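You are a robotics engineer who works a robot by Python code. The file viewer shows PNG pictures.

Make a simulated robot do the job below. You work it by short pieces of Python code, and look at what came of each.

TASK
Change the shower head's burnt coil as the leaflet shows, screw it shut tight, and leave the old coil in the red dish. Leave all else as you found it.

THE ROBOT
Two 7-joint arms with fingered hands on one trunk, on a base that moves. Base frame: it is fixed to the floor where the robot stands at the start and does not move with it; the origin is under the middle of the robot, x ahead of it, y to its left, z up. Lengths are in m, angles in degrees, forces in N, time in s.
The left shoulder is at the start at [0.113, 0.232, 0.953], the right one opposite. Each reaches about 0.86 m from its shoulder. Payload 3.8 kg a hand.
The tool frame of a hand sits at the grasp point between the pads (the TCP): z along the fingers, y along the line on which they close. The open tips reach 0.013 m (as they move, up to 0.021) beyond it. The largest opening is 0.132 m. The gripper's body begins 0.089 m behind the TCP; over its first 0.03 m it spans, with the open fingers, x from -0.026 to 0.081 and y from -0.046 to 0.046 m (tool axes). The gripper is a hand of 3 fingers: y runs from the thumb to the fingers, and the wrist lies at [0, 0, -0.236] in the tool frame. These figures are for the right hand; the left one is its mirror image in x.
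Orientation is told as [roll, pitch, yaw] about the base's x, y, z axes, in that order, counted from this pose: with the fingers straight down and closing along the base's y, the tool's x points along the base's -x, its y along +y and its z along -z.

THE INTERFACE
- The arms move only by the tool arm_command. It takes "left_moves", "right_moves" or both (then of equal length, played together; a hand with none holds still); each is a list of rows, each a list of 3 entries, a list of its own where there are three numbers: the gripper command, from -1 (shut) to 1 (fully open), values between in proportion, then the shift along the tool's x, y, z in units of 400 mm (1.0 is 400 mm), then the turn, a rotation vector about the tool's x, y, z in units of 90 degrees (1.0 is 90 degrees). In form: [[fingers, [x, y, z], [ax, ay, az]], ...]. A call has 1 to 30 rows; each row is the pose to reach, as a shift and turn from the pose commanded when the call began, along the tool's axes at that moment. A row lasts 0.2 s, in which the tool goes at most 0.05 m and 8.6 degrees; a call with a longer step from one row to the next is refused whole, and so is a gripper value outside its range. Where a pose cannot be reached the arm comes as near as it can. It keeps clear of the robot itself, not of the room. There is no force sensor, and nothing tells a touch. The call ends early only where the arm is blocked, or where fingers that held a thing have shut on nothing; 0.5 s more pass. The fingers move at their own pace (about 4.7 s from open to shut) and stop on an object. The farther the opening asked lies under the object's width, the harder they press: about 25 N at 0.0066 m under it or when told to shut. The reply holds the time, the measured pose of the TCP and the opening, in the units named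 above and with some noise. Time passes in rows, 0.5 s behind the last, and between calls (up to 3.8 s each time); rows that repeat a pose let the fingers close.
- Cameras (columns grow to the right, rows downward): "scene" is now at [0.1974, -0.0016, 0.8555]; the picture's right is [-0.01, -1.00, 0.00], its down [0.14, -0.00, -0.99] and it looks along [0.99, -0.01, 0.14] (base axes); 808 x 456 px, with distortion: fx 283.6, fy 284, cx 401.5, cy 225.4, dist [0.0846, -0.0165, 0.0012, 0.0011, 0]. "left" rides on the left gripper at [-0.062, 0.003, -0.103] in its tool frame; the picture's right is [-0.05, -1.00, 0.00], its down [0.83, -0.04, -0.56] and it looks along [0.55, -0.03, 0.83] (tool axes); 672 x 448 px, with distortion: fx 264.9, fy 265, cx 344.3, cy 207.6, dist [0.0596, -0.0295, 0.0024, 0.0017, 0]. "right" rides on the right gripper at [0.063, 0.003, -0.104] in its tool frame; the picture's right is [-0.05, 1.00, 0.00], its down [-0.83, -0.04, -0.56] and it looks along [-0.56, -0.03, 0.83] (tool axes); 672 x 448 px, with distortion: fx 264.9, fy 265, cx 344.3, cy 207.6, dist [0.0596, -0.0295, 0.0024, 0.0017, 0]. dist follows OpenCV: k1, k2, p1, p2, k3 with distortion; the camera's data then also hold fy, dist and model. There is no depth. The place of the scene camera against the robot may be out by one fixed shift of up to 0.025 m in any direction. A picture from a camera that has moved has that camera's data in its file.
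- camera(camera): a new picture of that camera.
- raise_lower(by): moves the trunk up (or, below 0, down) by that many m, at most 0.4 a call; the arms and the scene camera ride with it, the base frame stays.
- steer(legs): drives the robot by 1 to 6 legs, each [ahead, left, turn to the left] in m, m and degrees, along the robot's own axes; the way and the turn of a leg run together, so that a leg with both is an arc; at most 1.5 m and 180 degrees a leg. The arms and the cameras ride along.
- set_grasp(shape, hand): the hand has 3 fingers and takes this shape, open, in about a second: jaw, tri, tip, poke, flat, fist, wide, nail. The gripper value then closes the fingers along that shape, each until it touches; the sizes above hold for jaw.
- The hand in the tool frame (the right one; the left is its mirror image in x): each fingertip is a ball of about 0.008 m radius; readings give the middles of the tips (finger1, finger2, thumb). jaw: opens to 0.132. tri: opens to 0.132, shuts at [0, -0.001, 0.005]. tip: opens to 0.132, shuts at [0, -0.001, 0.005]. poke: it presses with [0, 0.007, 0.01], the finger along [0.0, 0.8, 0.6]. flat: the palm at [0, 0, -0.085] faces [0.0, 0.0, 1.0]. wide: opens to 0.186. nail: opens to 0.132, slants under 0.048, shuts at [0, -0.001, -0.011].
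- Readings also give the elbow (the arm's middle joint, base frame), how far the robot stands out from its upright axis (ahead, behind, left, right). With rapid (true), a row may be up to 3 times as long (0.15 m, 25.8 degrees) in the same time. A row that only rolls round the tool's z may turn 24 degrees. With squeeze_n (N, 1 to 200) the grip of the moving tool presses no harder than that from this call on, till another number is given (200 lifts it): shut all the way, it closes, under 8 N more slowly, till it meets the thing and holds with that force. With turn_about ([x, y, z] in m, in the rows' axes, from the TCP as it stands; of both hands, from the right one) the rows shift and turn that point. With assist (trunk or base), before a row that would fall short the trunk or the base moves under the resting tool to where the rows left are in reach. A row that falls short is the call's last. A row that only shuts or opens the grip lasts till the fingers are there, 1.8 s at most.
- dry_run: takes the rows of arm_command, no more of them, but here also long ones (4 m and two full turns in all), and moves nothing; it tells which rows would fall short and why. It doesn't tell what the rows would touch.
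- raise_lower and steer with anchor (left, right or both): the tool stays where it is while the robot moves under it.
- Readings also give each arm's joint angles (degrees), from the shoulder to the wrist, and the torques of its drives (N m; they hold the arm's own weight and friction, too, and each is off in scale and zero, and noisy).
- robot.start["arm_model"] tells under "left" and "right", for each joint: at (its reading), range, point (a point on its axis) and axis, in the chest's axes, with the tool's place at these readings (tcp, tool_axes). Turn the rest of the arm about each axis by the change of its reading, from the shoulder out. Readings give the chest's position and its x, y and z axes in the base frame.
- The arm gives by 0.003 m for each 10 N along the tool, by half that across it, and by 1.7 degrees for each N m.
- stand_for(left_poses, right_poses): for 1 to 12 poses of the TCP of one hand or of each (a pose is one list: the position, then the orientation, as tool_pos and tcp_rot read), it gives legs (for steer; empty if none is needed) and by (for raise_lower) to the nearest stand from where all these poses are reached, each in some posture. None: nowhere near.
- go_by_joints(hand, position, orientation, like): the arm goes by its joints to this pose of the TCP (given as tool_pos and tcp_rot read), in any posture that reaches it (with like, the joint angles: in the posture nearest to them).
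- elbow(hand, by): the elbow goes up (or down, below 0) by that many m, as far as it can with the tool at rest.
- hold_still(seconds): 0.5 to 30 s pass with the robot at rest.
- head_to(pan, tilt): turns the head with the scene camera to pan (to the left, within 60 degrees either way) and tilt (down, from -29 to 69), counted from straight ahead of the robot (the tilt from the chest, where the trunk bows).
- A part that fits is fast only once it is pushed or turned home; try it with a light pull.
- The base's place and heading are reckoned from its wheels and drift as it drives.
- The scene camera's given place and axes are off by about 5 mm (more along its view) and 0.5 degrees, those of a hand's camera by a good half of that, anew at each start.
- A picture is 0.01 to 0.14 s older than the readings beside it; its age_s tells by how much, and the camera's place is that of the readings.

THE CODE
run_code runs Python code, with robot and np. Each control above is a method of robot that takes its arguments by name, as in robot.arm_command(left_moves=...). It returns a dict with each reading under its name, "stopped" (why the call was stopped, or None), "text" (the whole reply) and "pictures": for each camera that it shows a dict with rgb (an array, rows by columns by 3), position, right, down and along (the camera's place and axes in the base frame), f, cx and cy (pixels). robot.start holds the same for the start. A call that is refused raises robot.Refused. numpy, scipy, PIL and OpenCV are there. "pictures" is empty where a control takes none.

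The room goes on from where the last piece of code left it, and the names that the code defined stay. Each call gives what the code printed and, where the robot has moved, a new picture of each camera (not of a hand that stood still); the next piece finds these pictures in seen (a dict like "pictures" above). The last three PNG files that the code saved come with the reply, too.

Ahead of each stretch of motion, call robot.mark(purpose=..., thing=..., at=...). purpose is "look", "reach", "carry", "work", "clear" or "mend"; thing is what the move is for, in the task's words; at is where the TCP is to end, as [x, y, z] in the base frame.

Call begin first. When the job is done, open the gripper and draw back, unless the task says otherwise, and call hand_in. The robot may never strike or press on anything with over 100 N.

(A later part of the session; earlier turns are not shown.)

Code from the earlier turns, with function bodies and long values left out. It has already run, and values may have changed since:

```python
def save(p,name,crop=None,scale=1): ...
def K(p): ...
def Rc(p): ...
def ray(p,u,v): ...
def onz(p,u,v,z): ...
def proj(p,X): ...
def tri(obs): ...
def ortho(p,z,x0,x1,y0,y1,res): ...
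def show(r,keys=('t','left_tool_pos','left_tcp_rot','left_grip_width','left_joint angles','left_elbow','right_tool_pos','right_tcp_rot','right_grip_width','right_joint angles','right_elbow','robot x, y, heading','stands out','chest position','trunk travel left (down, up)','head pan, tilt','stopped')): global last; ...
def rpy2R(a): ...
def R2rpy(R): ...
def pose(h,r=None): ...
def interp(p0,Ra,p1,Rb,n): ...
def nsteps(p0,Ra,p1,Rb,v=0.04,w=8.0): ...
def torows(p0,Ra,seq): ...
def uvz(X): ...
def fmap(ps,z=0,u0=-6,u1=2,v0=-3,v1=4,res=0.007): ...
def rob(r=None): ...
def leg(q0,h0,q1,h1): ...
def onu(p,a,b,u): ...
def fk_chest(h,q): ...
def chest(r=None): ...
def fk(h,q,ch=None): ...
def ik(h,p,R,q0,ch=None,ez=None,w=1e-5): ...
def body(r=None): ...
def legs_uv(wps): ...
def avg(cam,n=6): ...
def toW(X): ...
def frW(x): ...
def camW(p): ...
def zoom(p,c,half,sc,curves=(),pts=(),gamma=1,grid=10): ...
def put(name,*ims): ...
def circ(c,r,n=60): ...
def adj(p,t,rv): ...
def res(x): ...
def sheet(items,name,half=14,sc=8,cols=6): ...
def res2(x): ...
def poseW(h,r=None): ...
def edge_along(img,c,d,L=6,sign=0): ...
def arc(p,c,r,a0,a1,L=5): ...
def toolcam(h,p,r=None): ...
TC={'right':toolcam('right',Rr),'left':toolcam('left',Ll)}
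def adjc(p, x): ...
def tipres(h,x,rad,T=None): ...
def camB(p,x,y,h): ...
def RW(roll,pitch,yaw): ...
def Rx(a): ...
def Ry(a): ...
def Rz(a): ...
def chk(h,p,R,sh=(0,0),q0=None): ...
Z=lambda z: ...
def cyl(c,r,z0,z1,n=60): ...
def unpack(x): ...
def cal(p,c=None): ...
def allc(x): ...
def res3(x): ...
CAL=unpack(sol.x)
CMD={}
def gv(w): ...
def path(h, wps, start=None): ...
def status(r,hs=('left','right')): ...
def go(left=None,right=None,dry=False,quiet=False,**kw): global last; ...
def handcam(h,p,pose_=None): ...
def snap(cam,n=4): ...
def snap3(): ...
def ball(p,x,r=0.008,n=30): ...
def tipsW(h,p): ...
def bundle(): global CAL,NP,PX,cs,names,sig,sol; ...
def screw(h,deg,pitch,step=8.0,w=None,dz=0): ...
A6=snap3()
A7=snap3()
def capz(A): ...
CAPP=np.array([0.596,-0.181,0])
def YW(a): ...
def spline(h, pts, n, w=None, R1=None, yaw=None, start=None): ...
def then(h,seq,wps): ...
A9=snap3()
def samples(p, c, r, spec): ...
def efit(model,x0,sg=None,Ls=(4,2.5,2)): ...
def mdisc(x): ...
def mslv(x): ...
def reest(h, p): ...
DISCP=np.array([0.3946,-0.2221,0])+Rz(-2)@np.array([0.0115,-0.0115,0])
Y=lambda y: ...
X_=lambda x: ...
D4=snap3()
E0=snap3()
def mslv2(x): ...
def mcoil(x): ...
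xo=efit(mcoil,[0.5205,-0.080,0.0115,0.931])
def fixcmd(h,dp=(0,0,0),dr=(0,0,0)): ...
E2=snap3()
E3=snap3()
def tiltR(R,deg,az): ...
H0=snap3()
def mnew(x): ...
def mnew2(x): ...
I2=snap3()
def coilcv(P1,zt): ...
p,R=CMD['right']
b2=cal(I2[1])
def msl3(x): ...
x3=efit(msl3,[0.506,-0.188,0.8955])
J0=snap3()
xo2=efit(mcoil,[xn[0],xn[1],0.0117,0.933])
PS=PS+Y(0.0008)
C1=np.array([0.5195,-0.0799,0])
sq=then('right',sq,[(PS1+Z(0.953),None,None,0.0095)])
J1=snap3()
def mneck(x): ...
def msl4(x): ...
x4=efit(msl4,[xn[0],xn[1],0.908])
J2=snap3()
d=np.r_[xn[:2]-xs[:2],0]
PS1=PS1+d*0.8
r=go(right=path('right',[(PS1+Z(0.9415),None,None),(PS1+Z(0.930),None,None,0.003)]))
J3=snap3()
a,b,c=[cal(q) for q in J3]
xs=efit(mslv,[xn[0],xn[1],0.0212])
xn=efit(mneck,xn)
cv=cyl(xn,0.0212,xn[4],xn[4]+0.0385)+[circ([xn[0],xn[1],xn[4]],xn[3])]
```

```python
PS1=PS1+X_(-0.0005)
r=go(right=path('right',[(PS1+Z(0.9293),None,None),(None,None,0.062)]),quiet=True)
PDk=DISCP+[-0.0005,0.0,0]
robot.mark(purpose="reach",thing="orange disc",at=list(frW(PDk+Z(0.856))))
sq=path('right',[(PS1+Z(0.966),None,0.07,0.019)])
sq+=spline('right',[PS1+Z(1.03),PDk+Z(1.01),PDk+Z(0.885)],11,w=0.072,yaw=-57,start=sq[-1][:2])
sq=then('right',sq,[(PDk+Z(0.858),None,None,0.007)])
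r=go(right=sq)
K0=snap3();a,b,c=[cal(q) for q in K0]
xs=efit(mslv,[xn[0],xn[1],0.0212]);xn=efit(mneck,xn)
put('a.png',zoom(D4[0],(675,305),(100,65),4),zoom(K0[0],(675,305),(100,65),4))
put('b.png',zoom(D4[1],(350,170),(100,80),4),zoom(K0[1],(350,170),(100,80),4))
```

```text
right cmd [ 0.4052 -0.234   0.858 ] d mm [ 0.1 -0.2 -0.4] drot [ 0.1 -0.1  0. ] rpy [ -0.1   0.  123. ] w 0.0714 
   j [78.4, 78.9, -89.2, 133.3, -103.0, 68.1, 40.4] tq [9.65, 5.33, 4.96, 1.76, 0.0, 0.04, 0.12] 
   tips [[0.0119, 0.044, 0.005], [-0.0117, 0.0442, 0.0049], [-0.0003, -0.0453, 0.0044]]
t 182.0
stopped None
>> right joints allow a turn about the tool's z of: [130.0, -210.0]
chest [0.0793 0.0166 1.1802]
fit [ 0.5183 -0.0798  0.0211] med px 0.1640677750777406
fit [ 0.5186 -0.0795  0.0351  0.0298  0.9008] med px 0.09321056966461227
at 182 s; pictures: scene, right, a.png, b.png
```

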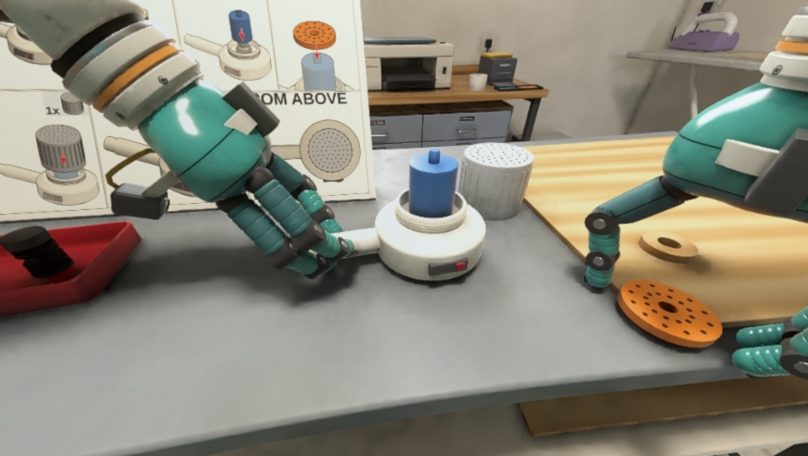

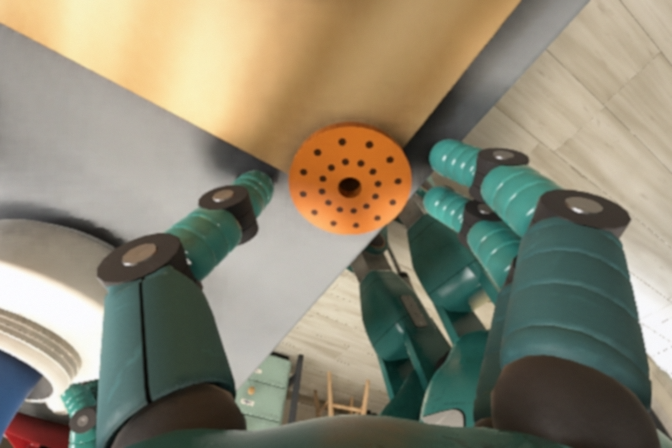

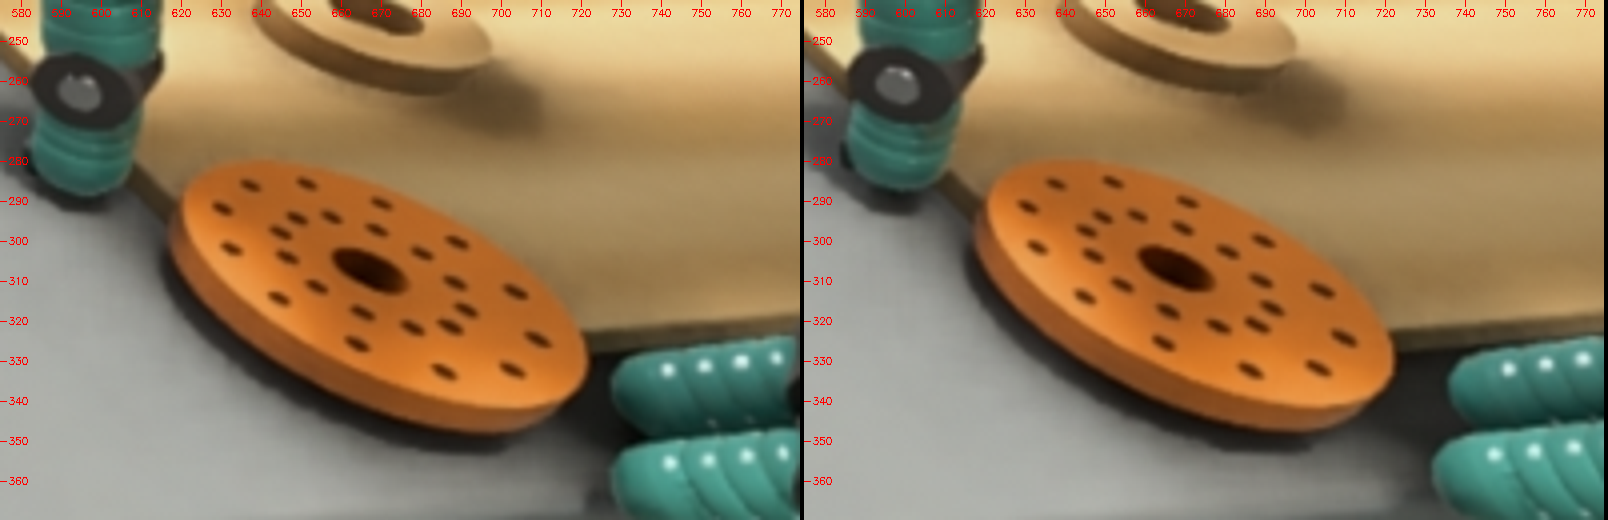

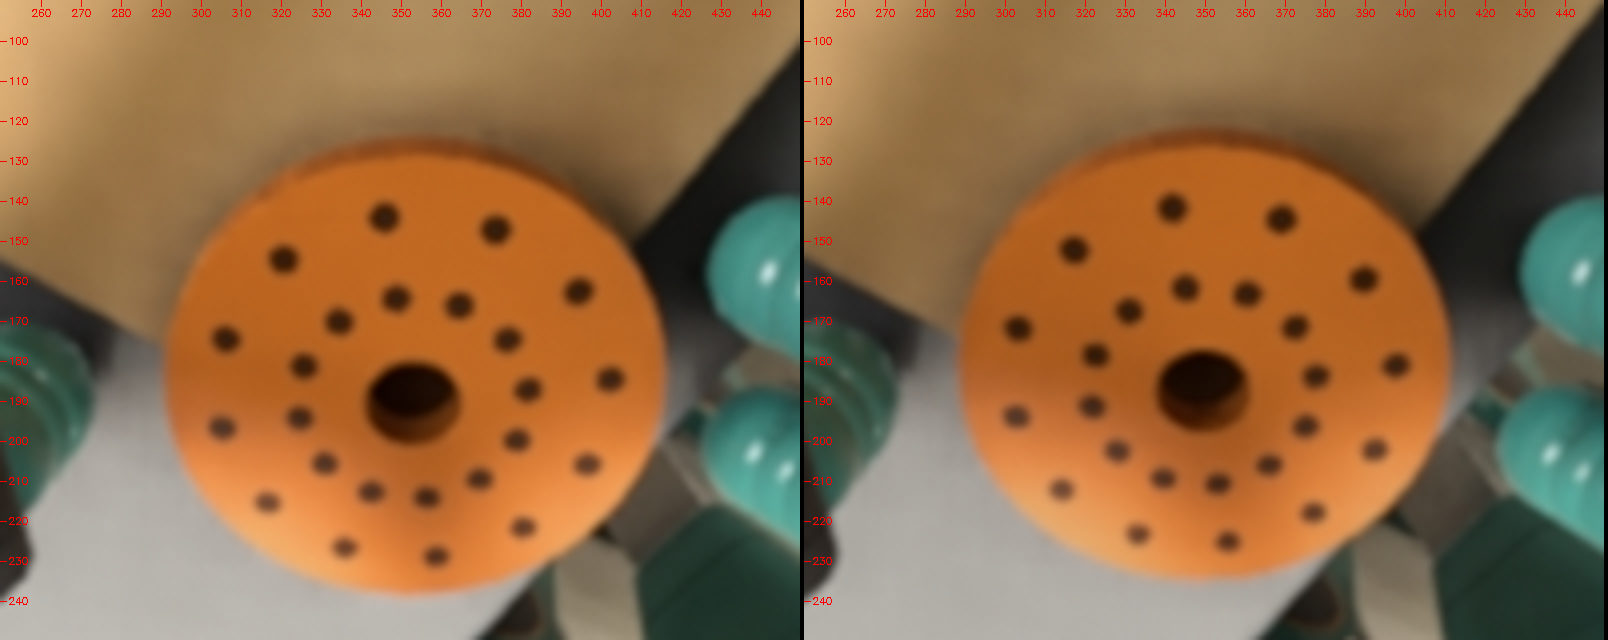

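```python
p,R=CMD['right'];p=p+R@np.array([0,-0.0015,0.0023])
r=go(right=path('right',[(p,None,None),(None,None,0)]),squeeze_n=8,quiet=True);print(r['right_grip_width'])
assert 0.046<r['right_grip_width']<0.052
PD1=np.array([0.5195,-0.0788,0])
robot.mark(purpose="carry",thing="orange disc",at=list(frW(PD1+Z(0.946))))
sq=path('right',[(p+Z(0.016),None,None,0.008)])
sq+=spline('right',[p+Z(0.145),PD1+Z(1.04),PD1+Z(0.975)],12,yaw=57,start=sq[-1][:2])
sq=then('right',sq,[(PD1+Z(0.9615),None,None,0.005)])
r=go(right=sq)
K1=snap3();a,b,c=[cal(q) for q in K1]
xs=efit(mslv,[xn[0],xn[1],0.0212])
def mdisc2(x): return [(a,x,0.028,('arc',x[2]+0.0074,-70,70)),(a,x,0.028,('arc',x[2]+0.0074,140,240)),(a,x,0.028,('arc',x[2],-70,70))]+[(c,x,0.0283,('side',x[2]+.001,x[2]+0.006,s_)) for s_ in(1,-1)]+[(c,x,0.028,('arc',x[2]+dz,s_*30,s_*70)) for s_ in(1,-1) for dz in(0,0.0074)]
x5=efit(mdisc2,[xs[0],xs[1],0.955]);print(xs[:2]-x5[:2])
cv=cyl(xs,0.028,x5[2],x5[2]+0.0074)+cyl(xs,0.0055,x5[2]+0.0074,x5[2]+0.0074,16)+cyl(xs,0.0048,0.9393,0.950,16)
put('a.png',zoom(a,(435,148),(45,35),9,cv,gamma=0.8),zoom(c,(338,360),(50,38),8,cv,gamma=0.8))
put('b.png',zoom(b,(350,175),(75,70),5,cv))
```

```text
0.0474
right cmd [ 0.5195 -0.0788  0.9615] d mm [ 0.1 -0.3 -0.6] drot [-0.1 -0.3  0.3] rpy [   0.1    0.3 -179.7] w 0.0472 
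   j [96.2, 50.6, -80.7, 106.1, -84.7, 82.1, -15.3] tq [14.3, 4.6, 6.47, -0.48, 0.03, 0.07, 0.11] 
   tips [[0.0116, 0.0318, 0.0049], [-0.0113, 0.0322, 0.0058], [0.0009, -0.0324, 0.0044]]
t 187.7
stopped None
>> right joints allow a turn about the tool's z of: [190.0, -150.0]
chest [0.0788 0.0164 1.1801]
fit [ 0.5184 -0.0799  0.0212] med px 0.17027641570521146
fit [ 0.5189 -0.0805  0.9551] med px 0.3834141227822556
[-0.0005  0.0006]
at 188 s; pictures: scene, right, a.png, b.png
```

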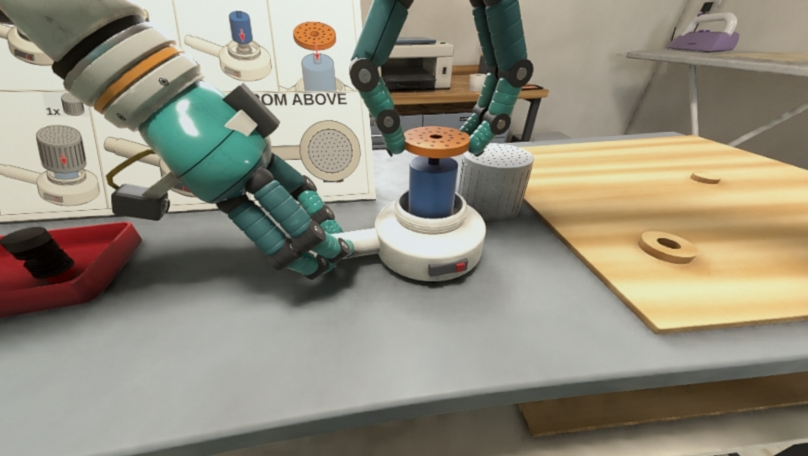

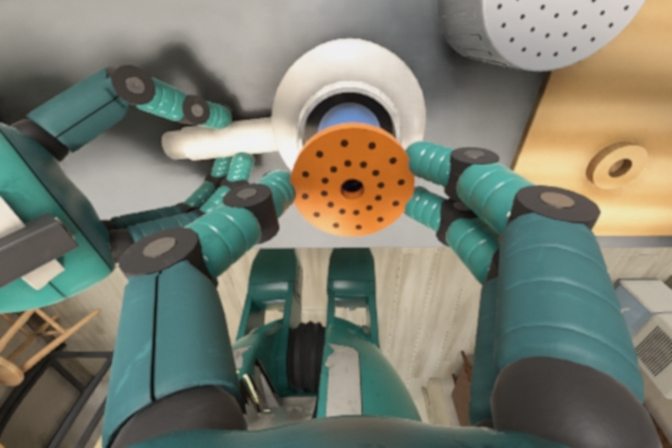

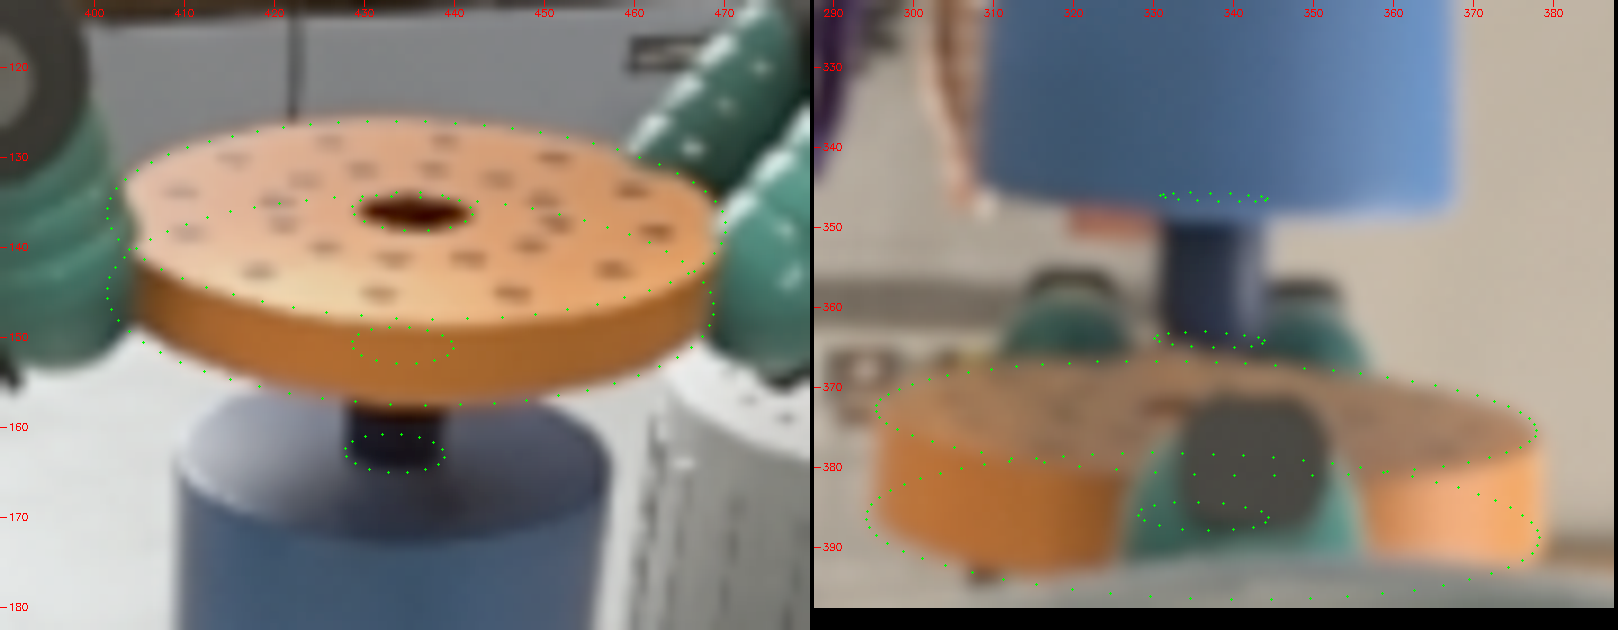

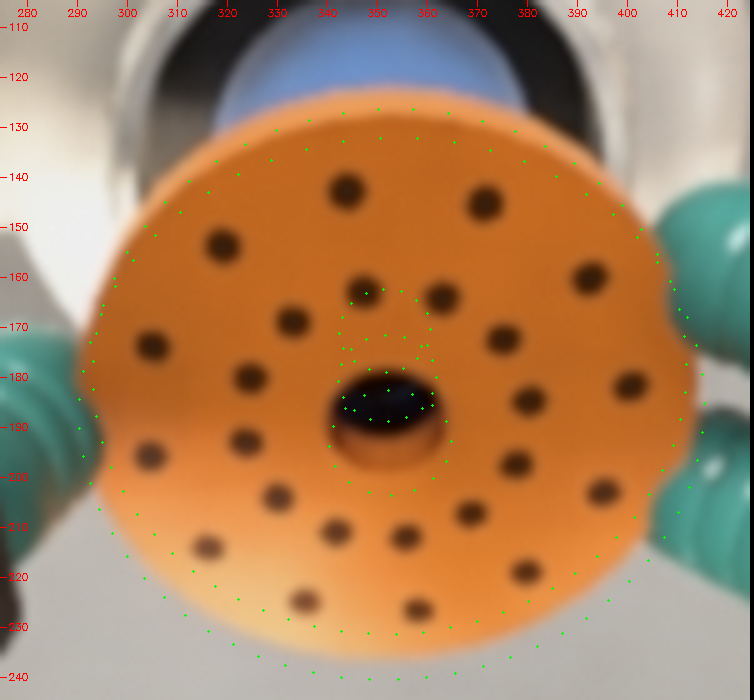

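```python
PD1=PD1+[-0.0004,0.0003,0]
r=go(right=path('right',[(PD1+Z(0.9535),None,None,0.002)]))
K2=snap3();a,b,c=[cal(q) for q in K2]
put('a.png',zoom(a,(435,152),(45,35),8,gamma=0.8),zoom(c,(338,360),(50,38),7,gamma=0.8))
put('b.png',zoom(K1[1],(350,175),(75,70),4),zoom(b,(350,175),(75,70),4))
```

```text
right cmd [ 0.5191 -0.0785  0.9535] d mm [-0.2  0.4  1.3] drot [-0.1 -0.3  0.3] rpy [   0.1    0.3 -179.7] w 0.0472 
   j [95.5, 50.3, -81.1, 106.0, -85.5, 81.5, -15.2] tq [14.58, 4.09, 6.14, 0.41, 0.03, 0.08, 0.1] 
   tips [[0.0116, 0.0318, 0.0049], [-0.0113, 0.0322, 0.0058], [0.0009, -0.0324, 0.0044]]
t 189.0
stopped None
>> right joints allow a turn about the tool's z of: [190.0, -150.0]
chest [0.0788 0.0164 1.1801]
at 189 s; pictures: scene, right, a.png, b.png
```

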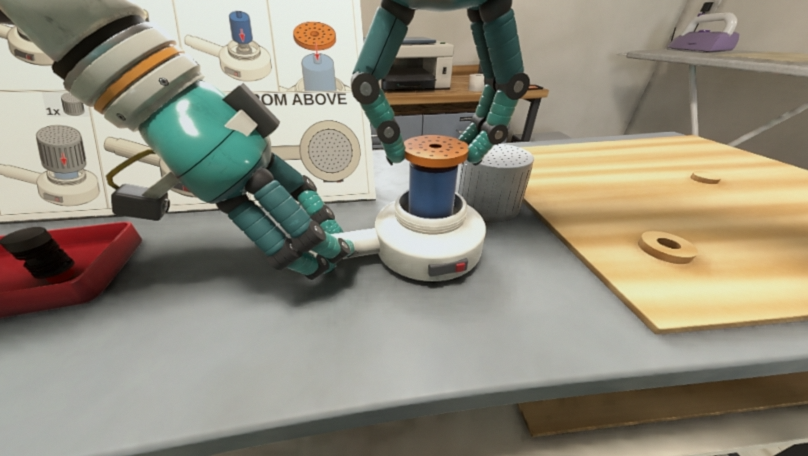

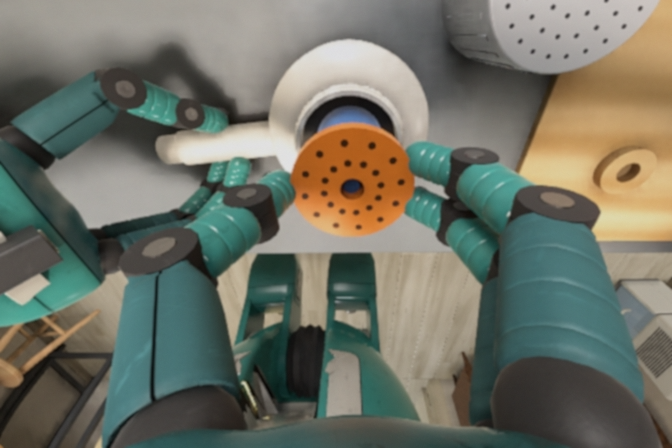

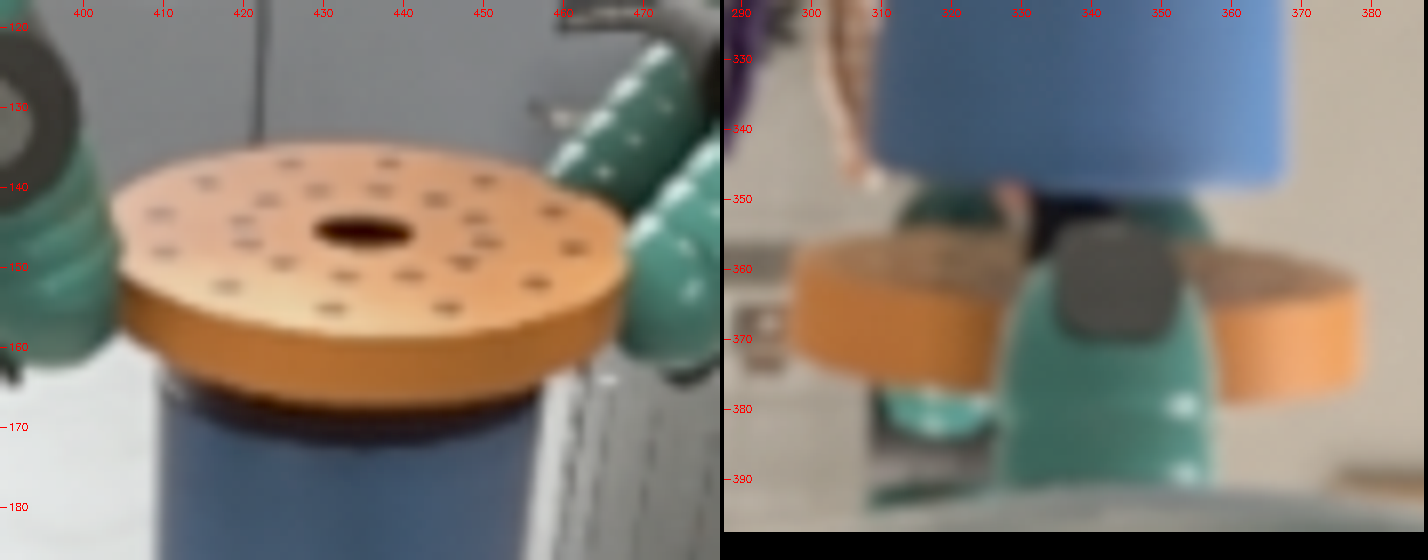

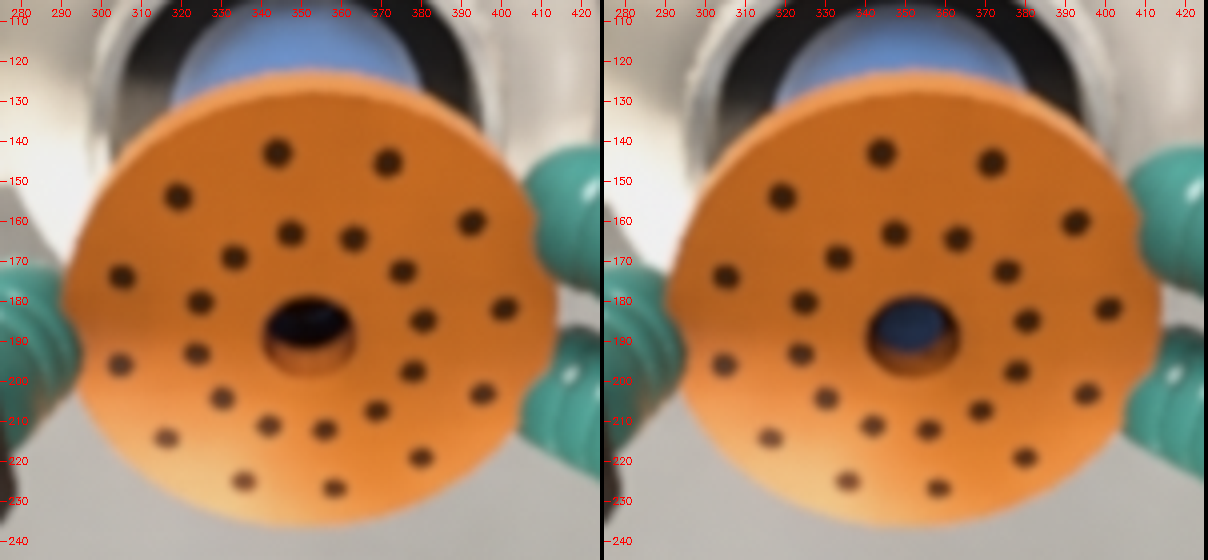

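```python
PD1=PD1+Y(0.0002)
r=go(right=path('right',[(PD1+Z(0.9447),None,None,0.003),(None,None,0.076)]),quiet=True)
PK=CAPP+[-0.0006,0.0002,0]
robot.mark(purpose="reach",thing="shower head's cap",at=list(frW(PK+Z(0.902))))
sq=path('right',[(PD1+Z(0.972),None,0.096,0.014)])
sq+=spline('right',[PD1+Z(1.01),PK+Z(1.01),PK+Z(0.938)],9,w=0.096,yaw=62,start=sq[-1][:2])
sq=then('right',sq,[(PK+Z(0.902),None,None,0.012)])
r=go(right=sq)
K3=snap3();a,b,c=[cal(q) for q in K3]
xd=efit(mdisc,[xn[0],xn[1],0.028,0.9466,0.939]);xn=efit(mneck,xn);print('disc top over neck',xd[3]-xn[4],'before',0.9458-0.8999)
put('a.png',zoom(A9[0],(435,180),(45,50),6),zoom(a,(435,180),(45,50),6),zoom(c,(338,325),(50,50),6))
put('b.png',zoom(A9[1],(350,170),(130,110),3),zoom(b,(350,170),(130,110),3))
```

```text
right cmd [ 0.5954 -0.1808  0.902 ] d mm [-0.5 -1.  -0.8] drot [-0.  -0.1  0.2] rpy [   0.1    0.  -117.8] w 0.095 
   j [86.0, 55.8, -80.1, 90.8, -89.0, 78.9, -99.5] tq [15.85, 5.75, 6.43, 0.73, 0.01, 0.14, 0.18] 
   tips [[0.0122, 0.0558, 0.005], [-0.012, 0.0553, 0.0059], [0.0, -0.0573, 0.0044]]
t 194.1
stopped None
>> right joints allow a turn about the tool's z of: [270.0, -70.0]
chest [0.0792 0.0164 1.1798]
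fit [ 0.5193 -0.08    0.0277  0.9465  0.9392] med px 0.1865839281324206
fit [ 0.5186 -0.0795  0.0351  0.0298  0.9007] med px 0.11118093740696562
disc top over neck 0.04575265706956366 before 0.04589999999999994
at 194 s; pictures: scene, right, a.png, b.png
```

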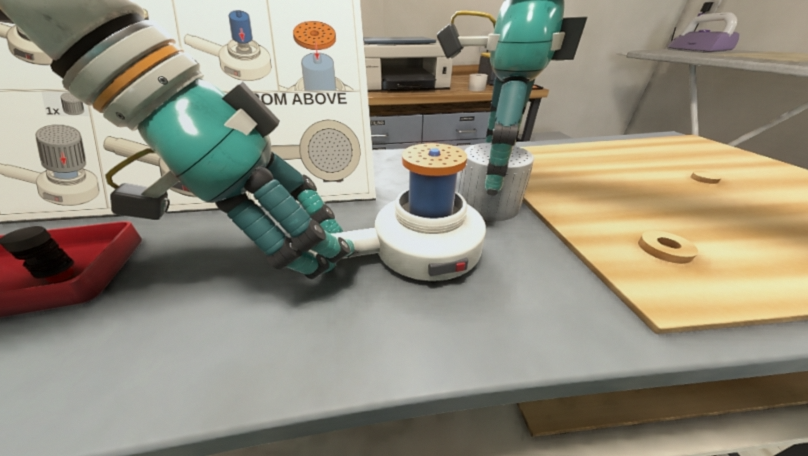

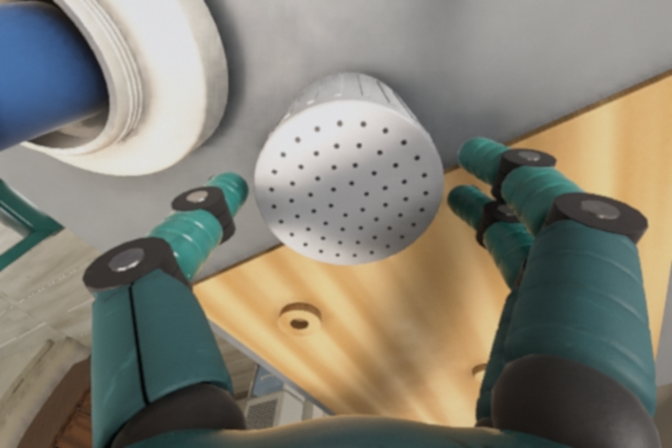

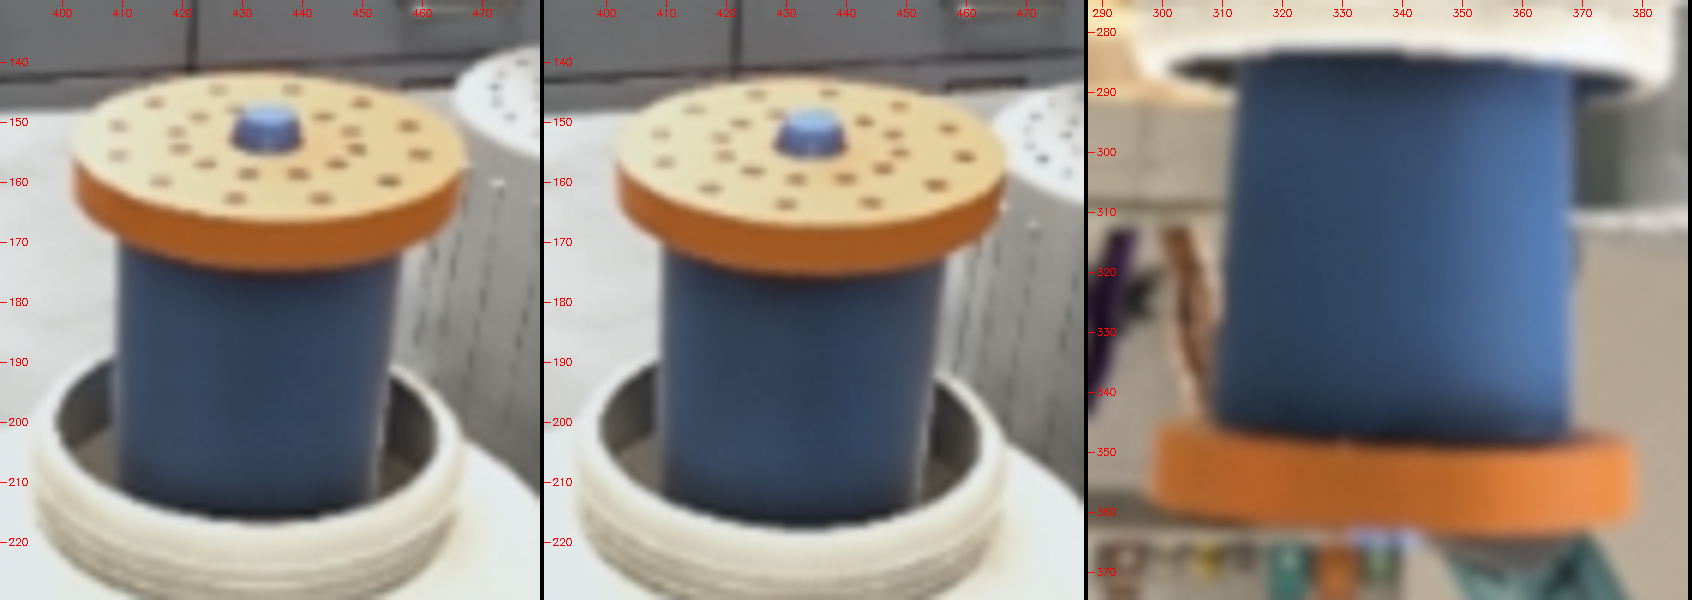

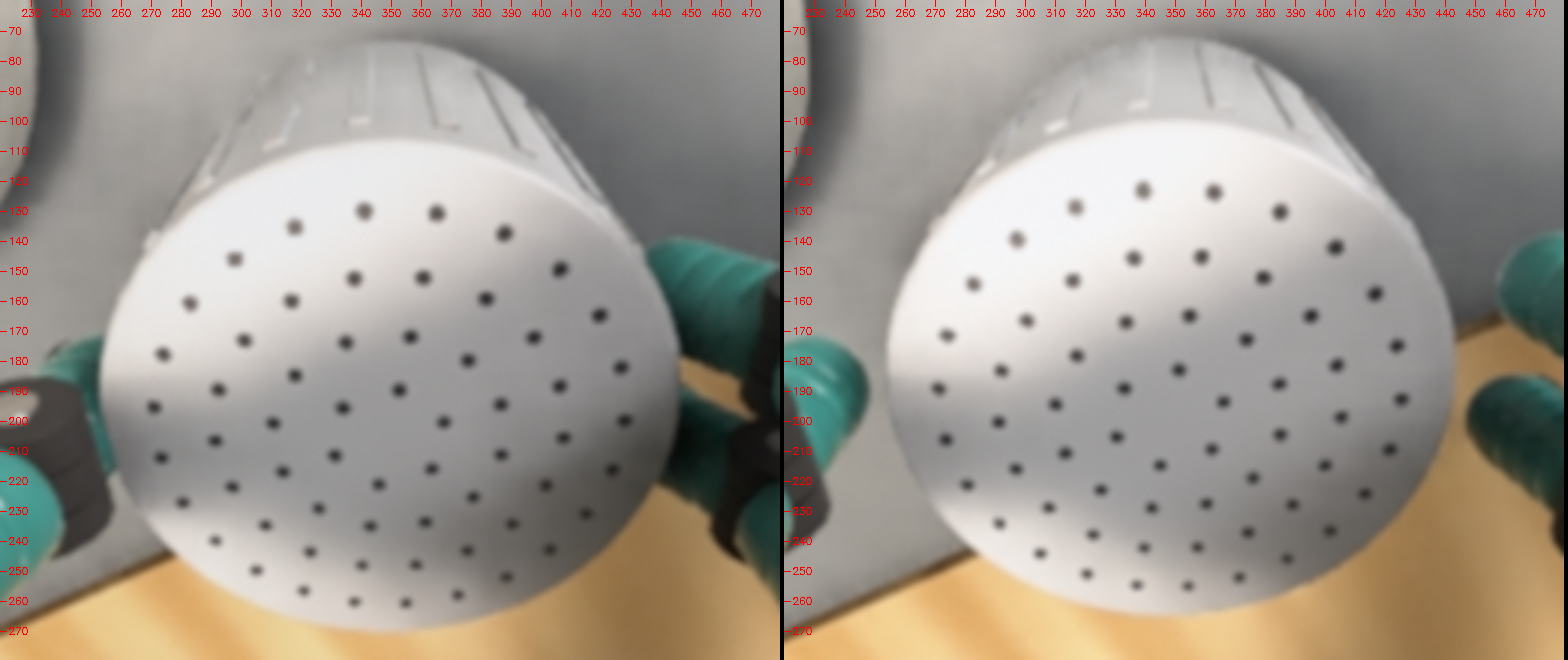

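```python
def intool(p):
    q=dict(TC['right']);q['rgb']=p['rgb'];q=adjc(q,CAL['right'])
    M=YW(0);q['position']=M@q['position']
    for k in('right','down','along'):q[k]=M@q[k]
    return q
def capfit(p):
    q=intool(p);return efit(lambda x:[(q,x,0.0388,('arc',x[2],-170,170))],[0,0,0.012],Ls=(7,4,2))
d=capfit(K3[1])-capfit(A9[1]);p,R=CMD['right'];d=R@YW(0).T@d;print(d)
r=go(right=path('right',[(p+d,None,None),(None,None,0)]),squeeze_n=200,quiet=True);print(r['right_grip_width'])
C2=np.array([0.519,-0.0797,0])
robot.mark(purpose="carry",thing="shower head's cap",at=list(frW(C2+Z(0.951))))
p=CMD['right'][0]
sq=path('right',[(p+Z(0.03),None,None,0.015)])
sq+=spline('right',[p+Z(0.15),C2+Z(1.065),C2+Z(1.018)],11,yaw=82,start=sq[-1][:2])
print(np.array([q for q,_,_ in sq]))
r=go(right=sq)
M0=snap3();a,b,c=[cal(q) for q in M0];capfit(M0[1])
xn=efit(mneck,xn)
def mcap(x): return [(a,x,0.039,('side',x[2]+.001,x[2]+0.008,s_)) for s_ in(1,-1)]+[(a,x,0.039,('arc',x[2],-70,70)),(c,x,0.039,('arc',x[2],95,265))]
x6=efit(mcap,[xn[0],xn[1],0.961]);print(xn[:2]-x6[:2])
cv=cyl(xn,0.039,x6[2],x6[2]+0.0705)
put('a.png',zoom(a,(435,130),(70,105),4,cv),zoom(c,(338,335),(75,65),6,cv))
```

```text
fit [-0.0019 -0.0009  0.0104] med px 0.140839920471563
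fit [-0.0005 -0.0006  0.0129] med px 0.1940426136378268
[ 0.0004  0.0014 -0.0025]
0.0692
[[ 0.5958 -0.1794  0.9145]
 [ 0.5958 -0.1794  0.9295]
 [ 0.5955 -0.1791  0.9414]
 [ 0.5943 -0.1774  0.9574]
 [ 0.5912 -0.1735  0.9762]
 [ 0.5856 -0.1662  0.9959]
 [ 0.577  -0.155   1.0143]
 [ 0.5658 -0.1405  1.0292]
 [ 0.553  -0.1239  1.039 ]
 [ 0.54   -0.1069  1.0426]
 [ 0.5284 -0.0918  1.0394]
 [ 0.5208 -0.0821  1.0294]
 [ 0.519  -0.0797  1.018 ]]
right cmd [ 0.519  -0.0797  1.018 ] d mm [-0.8 -0.2 -0.5] drot [-0.1 -0.2  0.1] rpy [ -0.   -0.2 -35.9] w 0.0694 
   j [96.8, 51.4, -71.6, 105.3, -81.5, 91.1, -159.6] tq [14.38, 3.89, 7.25, -0.13, 0.03, 0.07, 0.08] 
   tips [[0.0116, 0.0409, 0.005], [-0.0119, 0.0433, 0.0048], [0.0, -0.0446, 0.0037]]
t 199.2
stopped None
>> right joints allow a turn about the tool's z of: [360.0, -10.0]
chest [0.0793 0.0164 1.1798]
fit [ 0.0005 -0.0012  0.0128] med px 0.18967573030423332
fit [ 0.5185 -0.0795  0.0352  0.0298  0.9009] med px 0.08995271668140677
fit [ 0.5173 -0.0814  0.9606] med px 0.1600838686727956
[0.0012 0.0019]
at 199 s; pictures: scene, right, a.png
```

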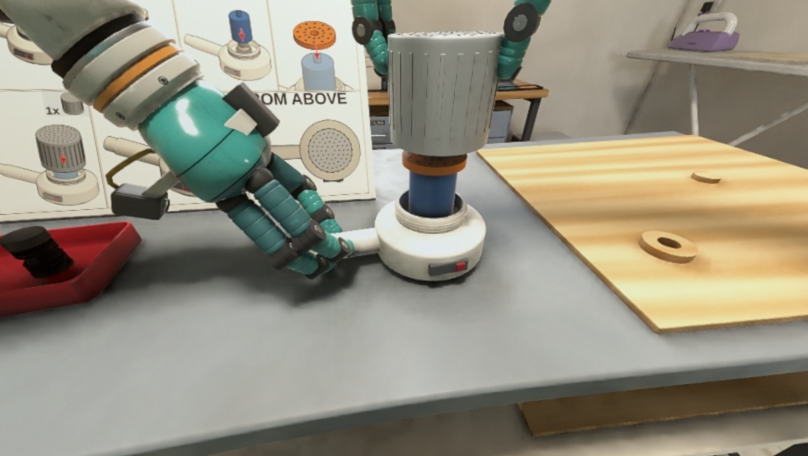

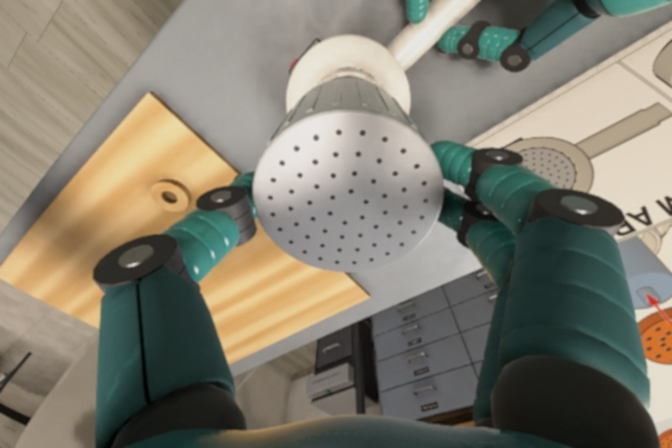

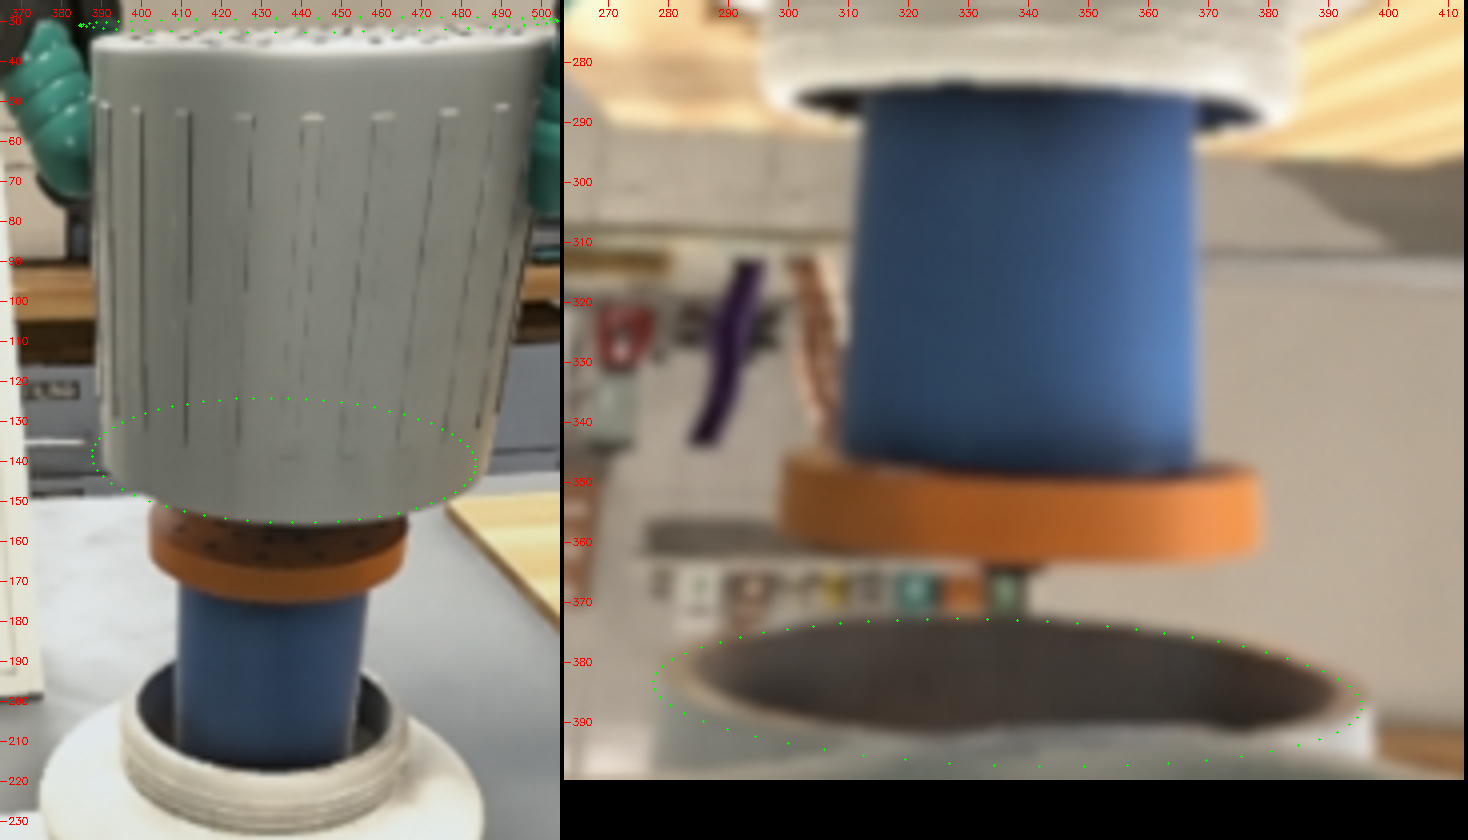

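```python
C2=C2+[0.0005,0.0014,0]
r=go(right=path('right',[(C2+Z(1.008),None,None),(C2+Z(0.9625),None,None,0.0095)]))
def mcap2(x): return [(p,x,x[3],('side',x[2]+.001,x[2]+0.008,s_)) for s_ in(1,-1) for p in(a,c)]+[(c,x,x[3],('arc',x[2],-60,60))]
def mcaptop(x): return [(a,x,0.0388,('arc',x[2],-170,170))]
def mneck2(x): return [(p,x,x[2],('side',0.891,0.897,s_)) for p in(a,c) for s_ in(1,-1)]
M1=snap3();a,b,c=[cal(q) for q in M1]
x6=efit(mcap2,[xn[0],xn[1],0.905,0.0385]);print(xn[:2]-x6[:2]);print(efit(mneck2,xn[:3]))
cv=cyl(xn,x6[3],x6[2],x6[2]+0.069)+cyl(xn,0.035,0.889,0.899)
put('a.png',zoom(a,(435,175),(60,70),6,cv),zoom(c,(338,325),(70,70),6,cv))
```

```text
right cmd [ 0.5195 -0.0783  0.9625] d mm [ 1.4 -1.6  0.6] drot [ 0.  -0.1 -0.2] rpy [  0.1  -0.1 -36.2] w 0.0694 
   j [92.6, 49.9, -75.5, 105.8, -86.8, 86.0, -158.9] tq [14.93, 4.24, 6.78, 0.14, -0.02, 0.04, 0.16] 
   tips [[0.0116, 0.0409, 0.005], [-0.0119, 0.0433, 0.0048], [0.0, -0.0446, 0.0037]]
t 200.8
stopped None
>> right joints allow a turn about the tool's z of: [330.0, -10.0]
chest [0.0791 0.0164 1.18  ]
fit [ 0.5206 -0.0805  0.9051  0.0394] med px 0.14865431314531077
[-0.0021  0.001 ]
fit [ 0.5188 -0.08    0.0348] med px 0.09677940384720601
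[ 0.5188 -0.08    0.0348]
at 201 s; pictures: scene, right, a.png
```

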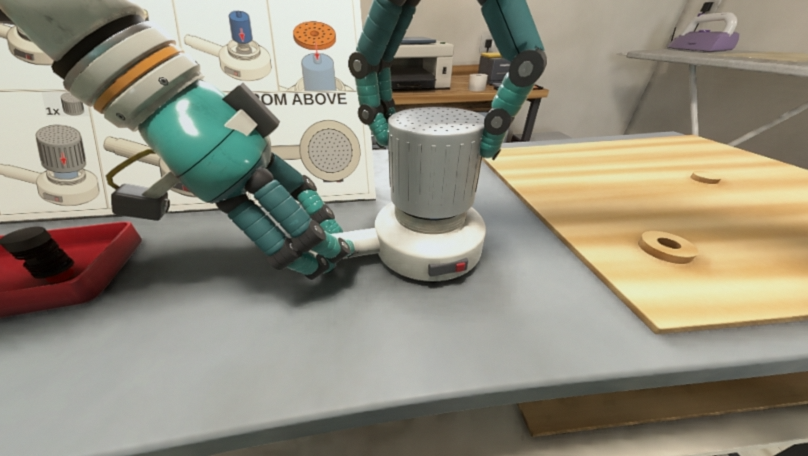

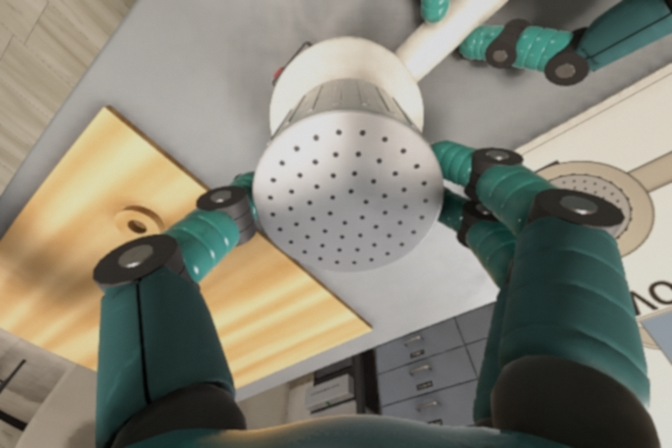

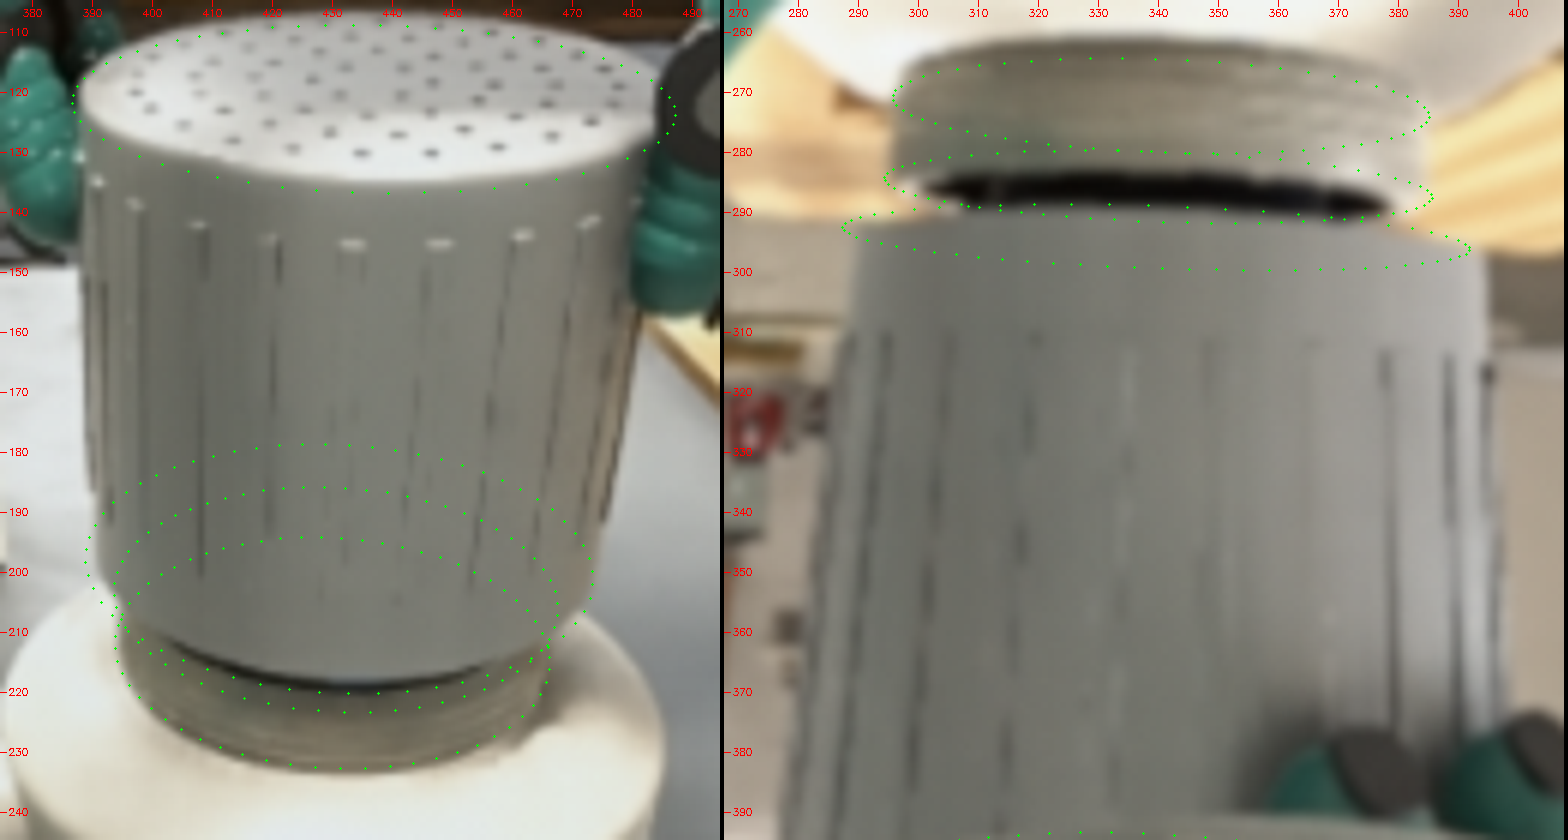

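```python
C2=C2+[-0.0016,0.0005,0]
r=go(right=path('right',[(C2+Z(0.960),None,None,0.0016)]),quiet=True)
M2=snap3();a,b,c=[cal(q) for q in M2]
x6=efit(mcap2,[xn[0],xn[1],0.9026,0.0392]);xk=efit(mneck2,xn[:3]);d=np.r_[xk[:2]-x6[:2],0];print(d)
assert np.linalg.norm(d)<0.002
C2=C2+0.8*d
r=go(right=path('right',[(C2+Z(0.9585),None,None),(C2+Z(0.9495),None,None,0.0018)]));status(r,('left',))
M3=snap3();a,b,c=[cal(q) for q in M3]
print(capz(M3),capz(A6),capz(A7))
put('a.png',zoom(a,(435,190),(60,70),6),zoom(c,(338,315),(70,70),6))
```

```text
fit [ 0.5192 -0.0802  0.9027  0.0394] med px 0.1642271314027996
fit [ 0.518  -0.0784  0.0338] med px 0.31004812577114155
[-0.0012  0.0018  0.    ]
Traceback (most recent call last):
  File "code81", line 6, in <module>
    assert np.linalg.norm(d)<0.002
           ^^^^^^^^^^^^^^^^^^^^^^^
AssertionError
at 202 s; pictures: scene
```

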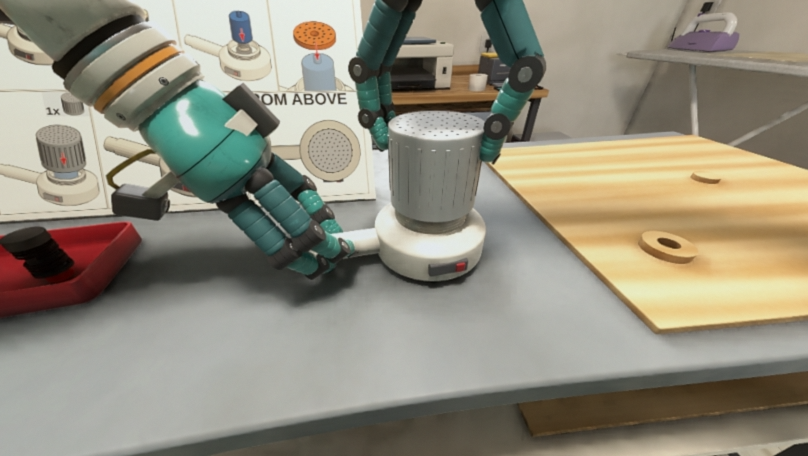

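```python
C2=C2+[-0.0005,0.0003,0]
r=go(right=path('right',[(C2+Z(0.9585),None,None),(C2+Z(0.9495),None,None,0.0018)]));status(r,('left',))
M3=snap3();a,b,c=[cal(q) for q in M3]
print(capz(M3),capz(A6),capz(A7))
put('a.png',zoom(a,(435,190),(60,70),6),zoom(c,(338,315),(70,70),6))
```

```text
right cmd [ 0.5174 -0.0775  0.9495] d mm [1.1 0.4 1.1] drot [-0.1 -0.2 -0.3] rpy [ -0.   -0.2 -36.3] w 0.0694 
   j [91.5, 49.5, -76.1, 106.2, -88.1, 85.0, -158.4] tq [12.91, 3.47, 5.51, 0.39, -0.21, 0.05, 0.07] 
   tips [[0.0116, 0.0409, 0.005], [-0.0119, 0.0433, 0.0048], [0.0, -0.0446, 0.0037]]
t 202.9
stopped None
>> right joints allow a turn about the tool's z of: [330.0, -10.0]
chest [0.0789 0.0164 1.18  ]
left cmd [0.5136 0.0175 0.8688] d mm [-0.8 -0.1 -0.4] drot [-0.1 -0.1  0.2] rpy [-0.1 33.1 93.5] w 0.0187 
   j [84.5, 50.5, -89.8, 106.7, -88.6, 37.8, 73.1] tq [14.93, 4.22, 5.58, 0.53, 0.04, -0.35, 0.02] 
   tips [[-0.0126, 0.019, 0.0054], [0.012, 0.0165, 0.0037], [0.0002, -0.016, 0.0035]]
t 202.9
stopped None
>> right joints allow a turn about the tool's z of: [330.0, -10.0]
chest [0.0789 0.0164 1.18  ]
[151.83 277.69 258.2 ] [150.68 275.76 256.49] [145.5  276.77 257.5 ]
at 203 s; pictures: scene, right, a.png
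```

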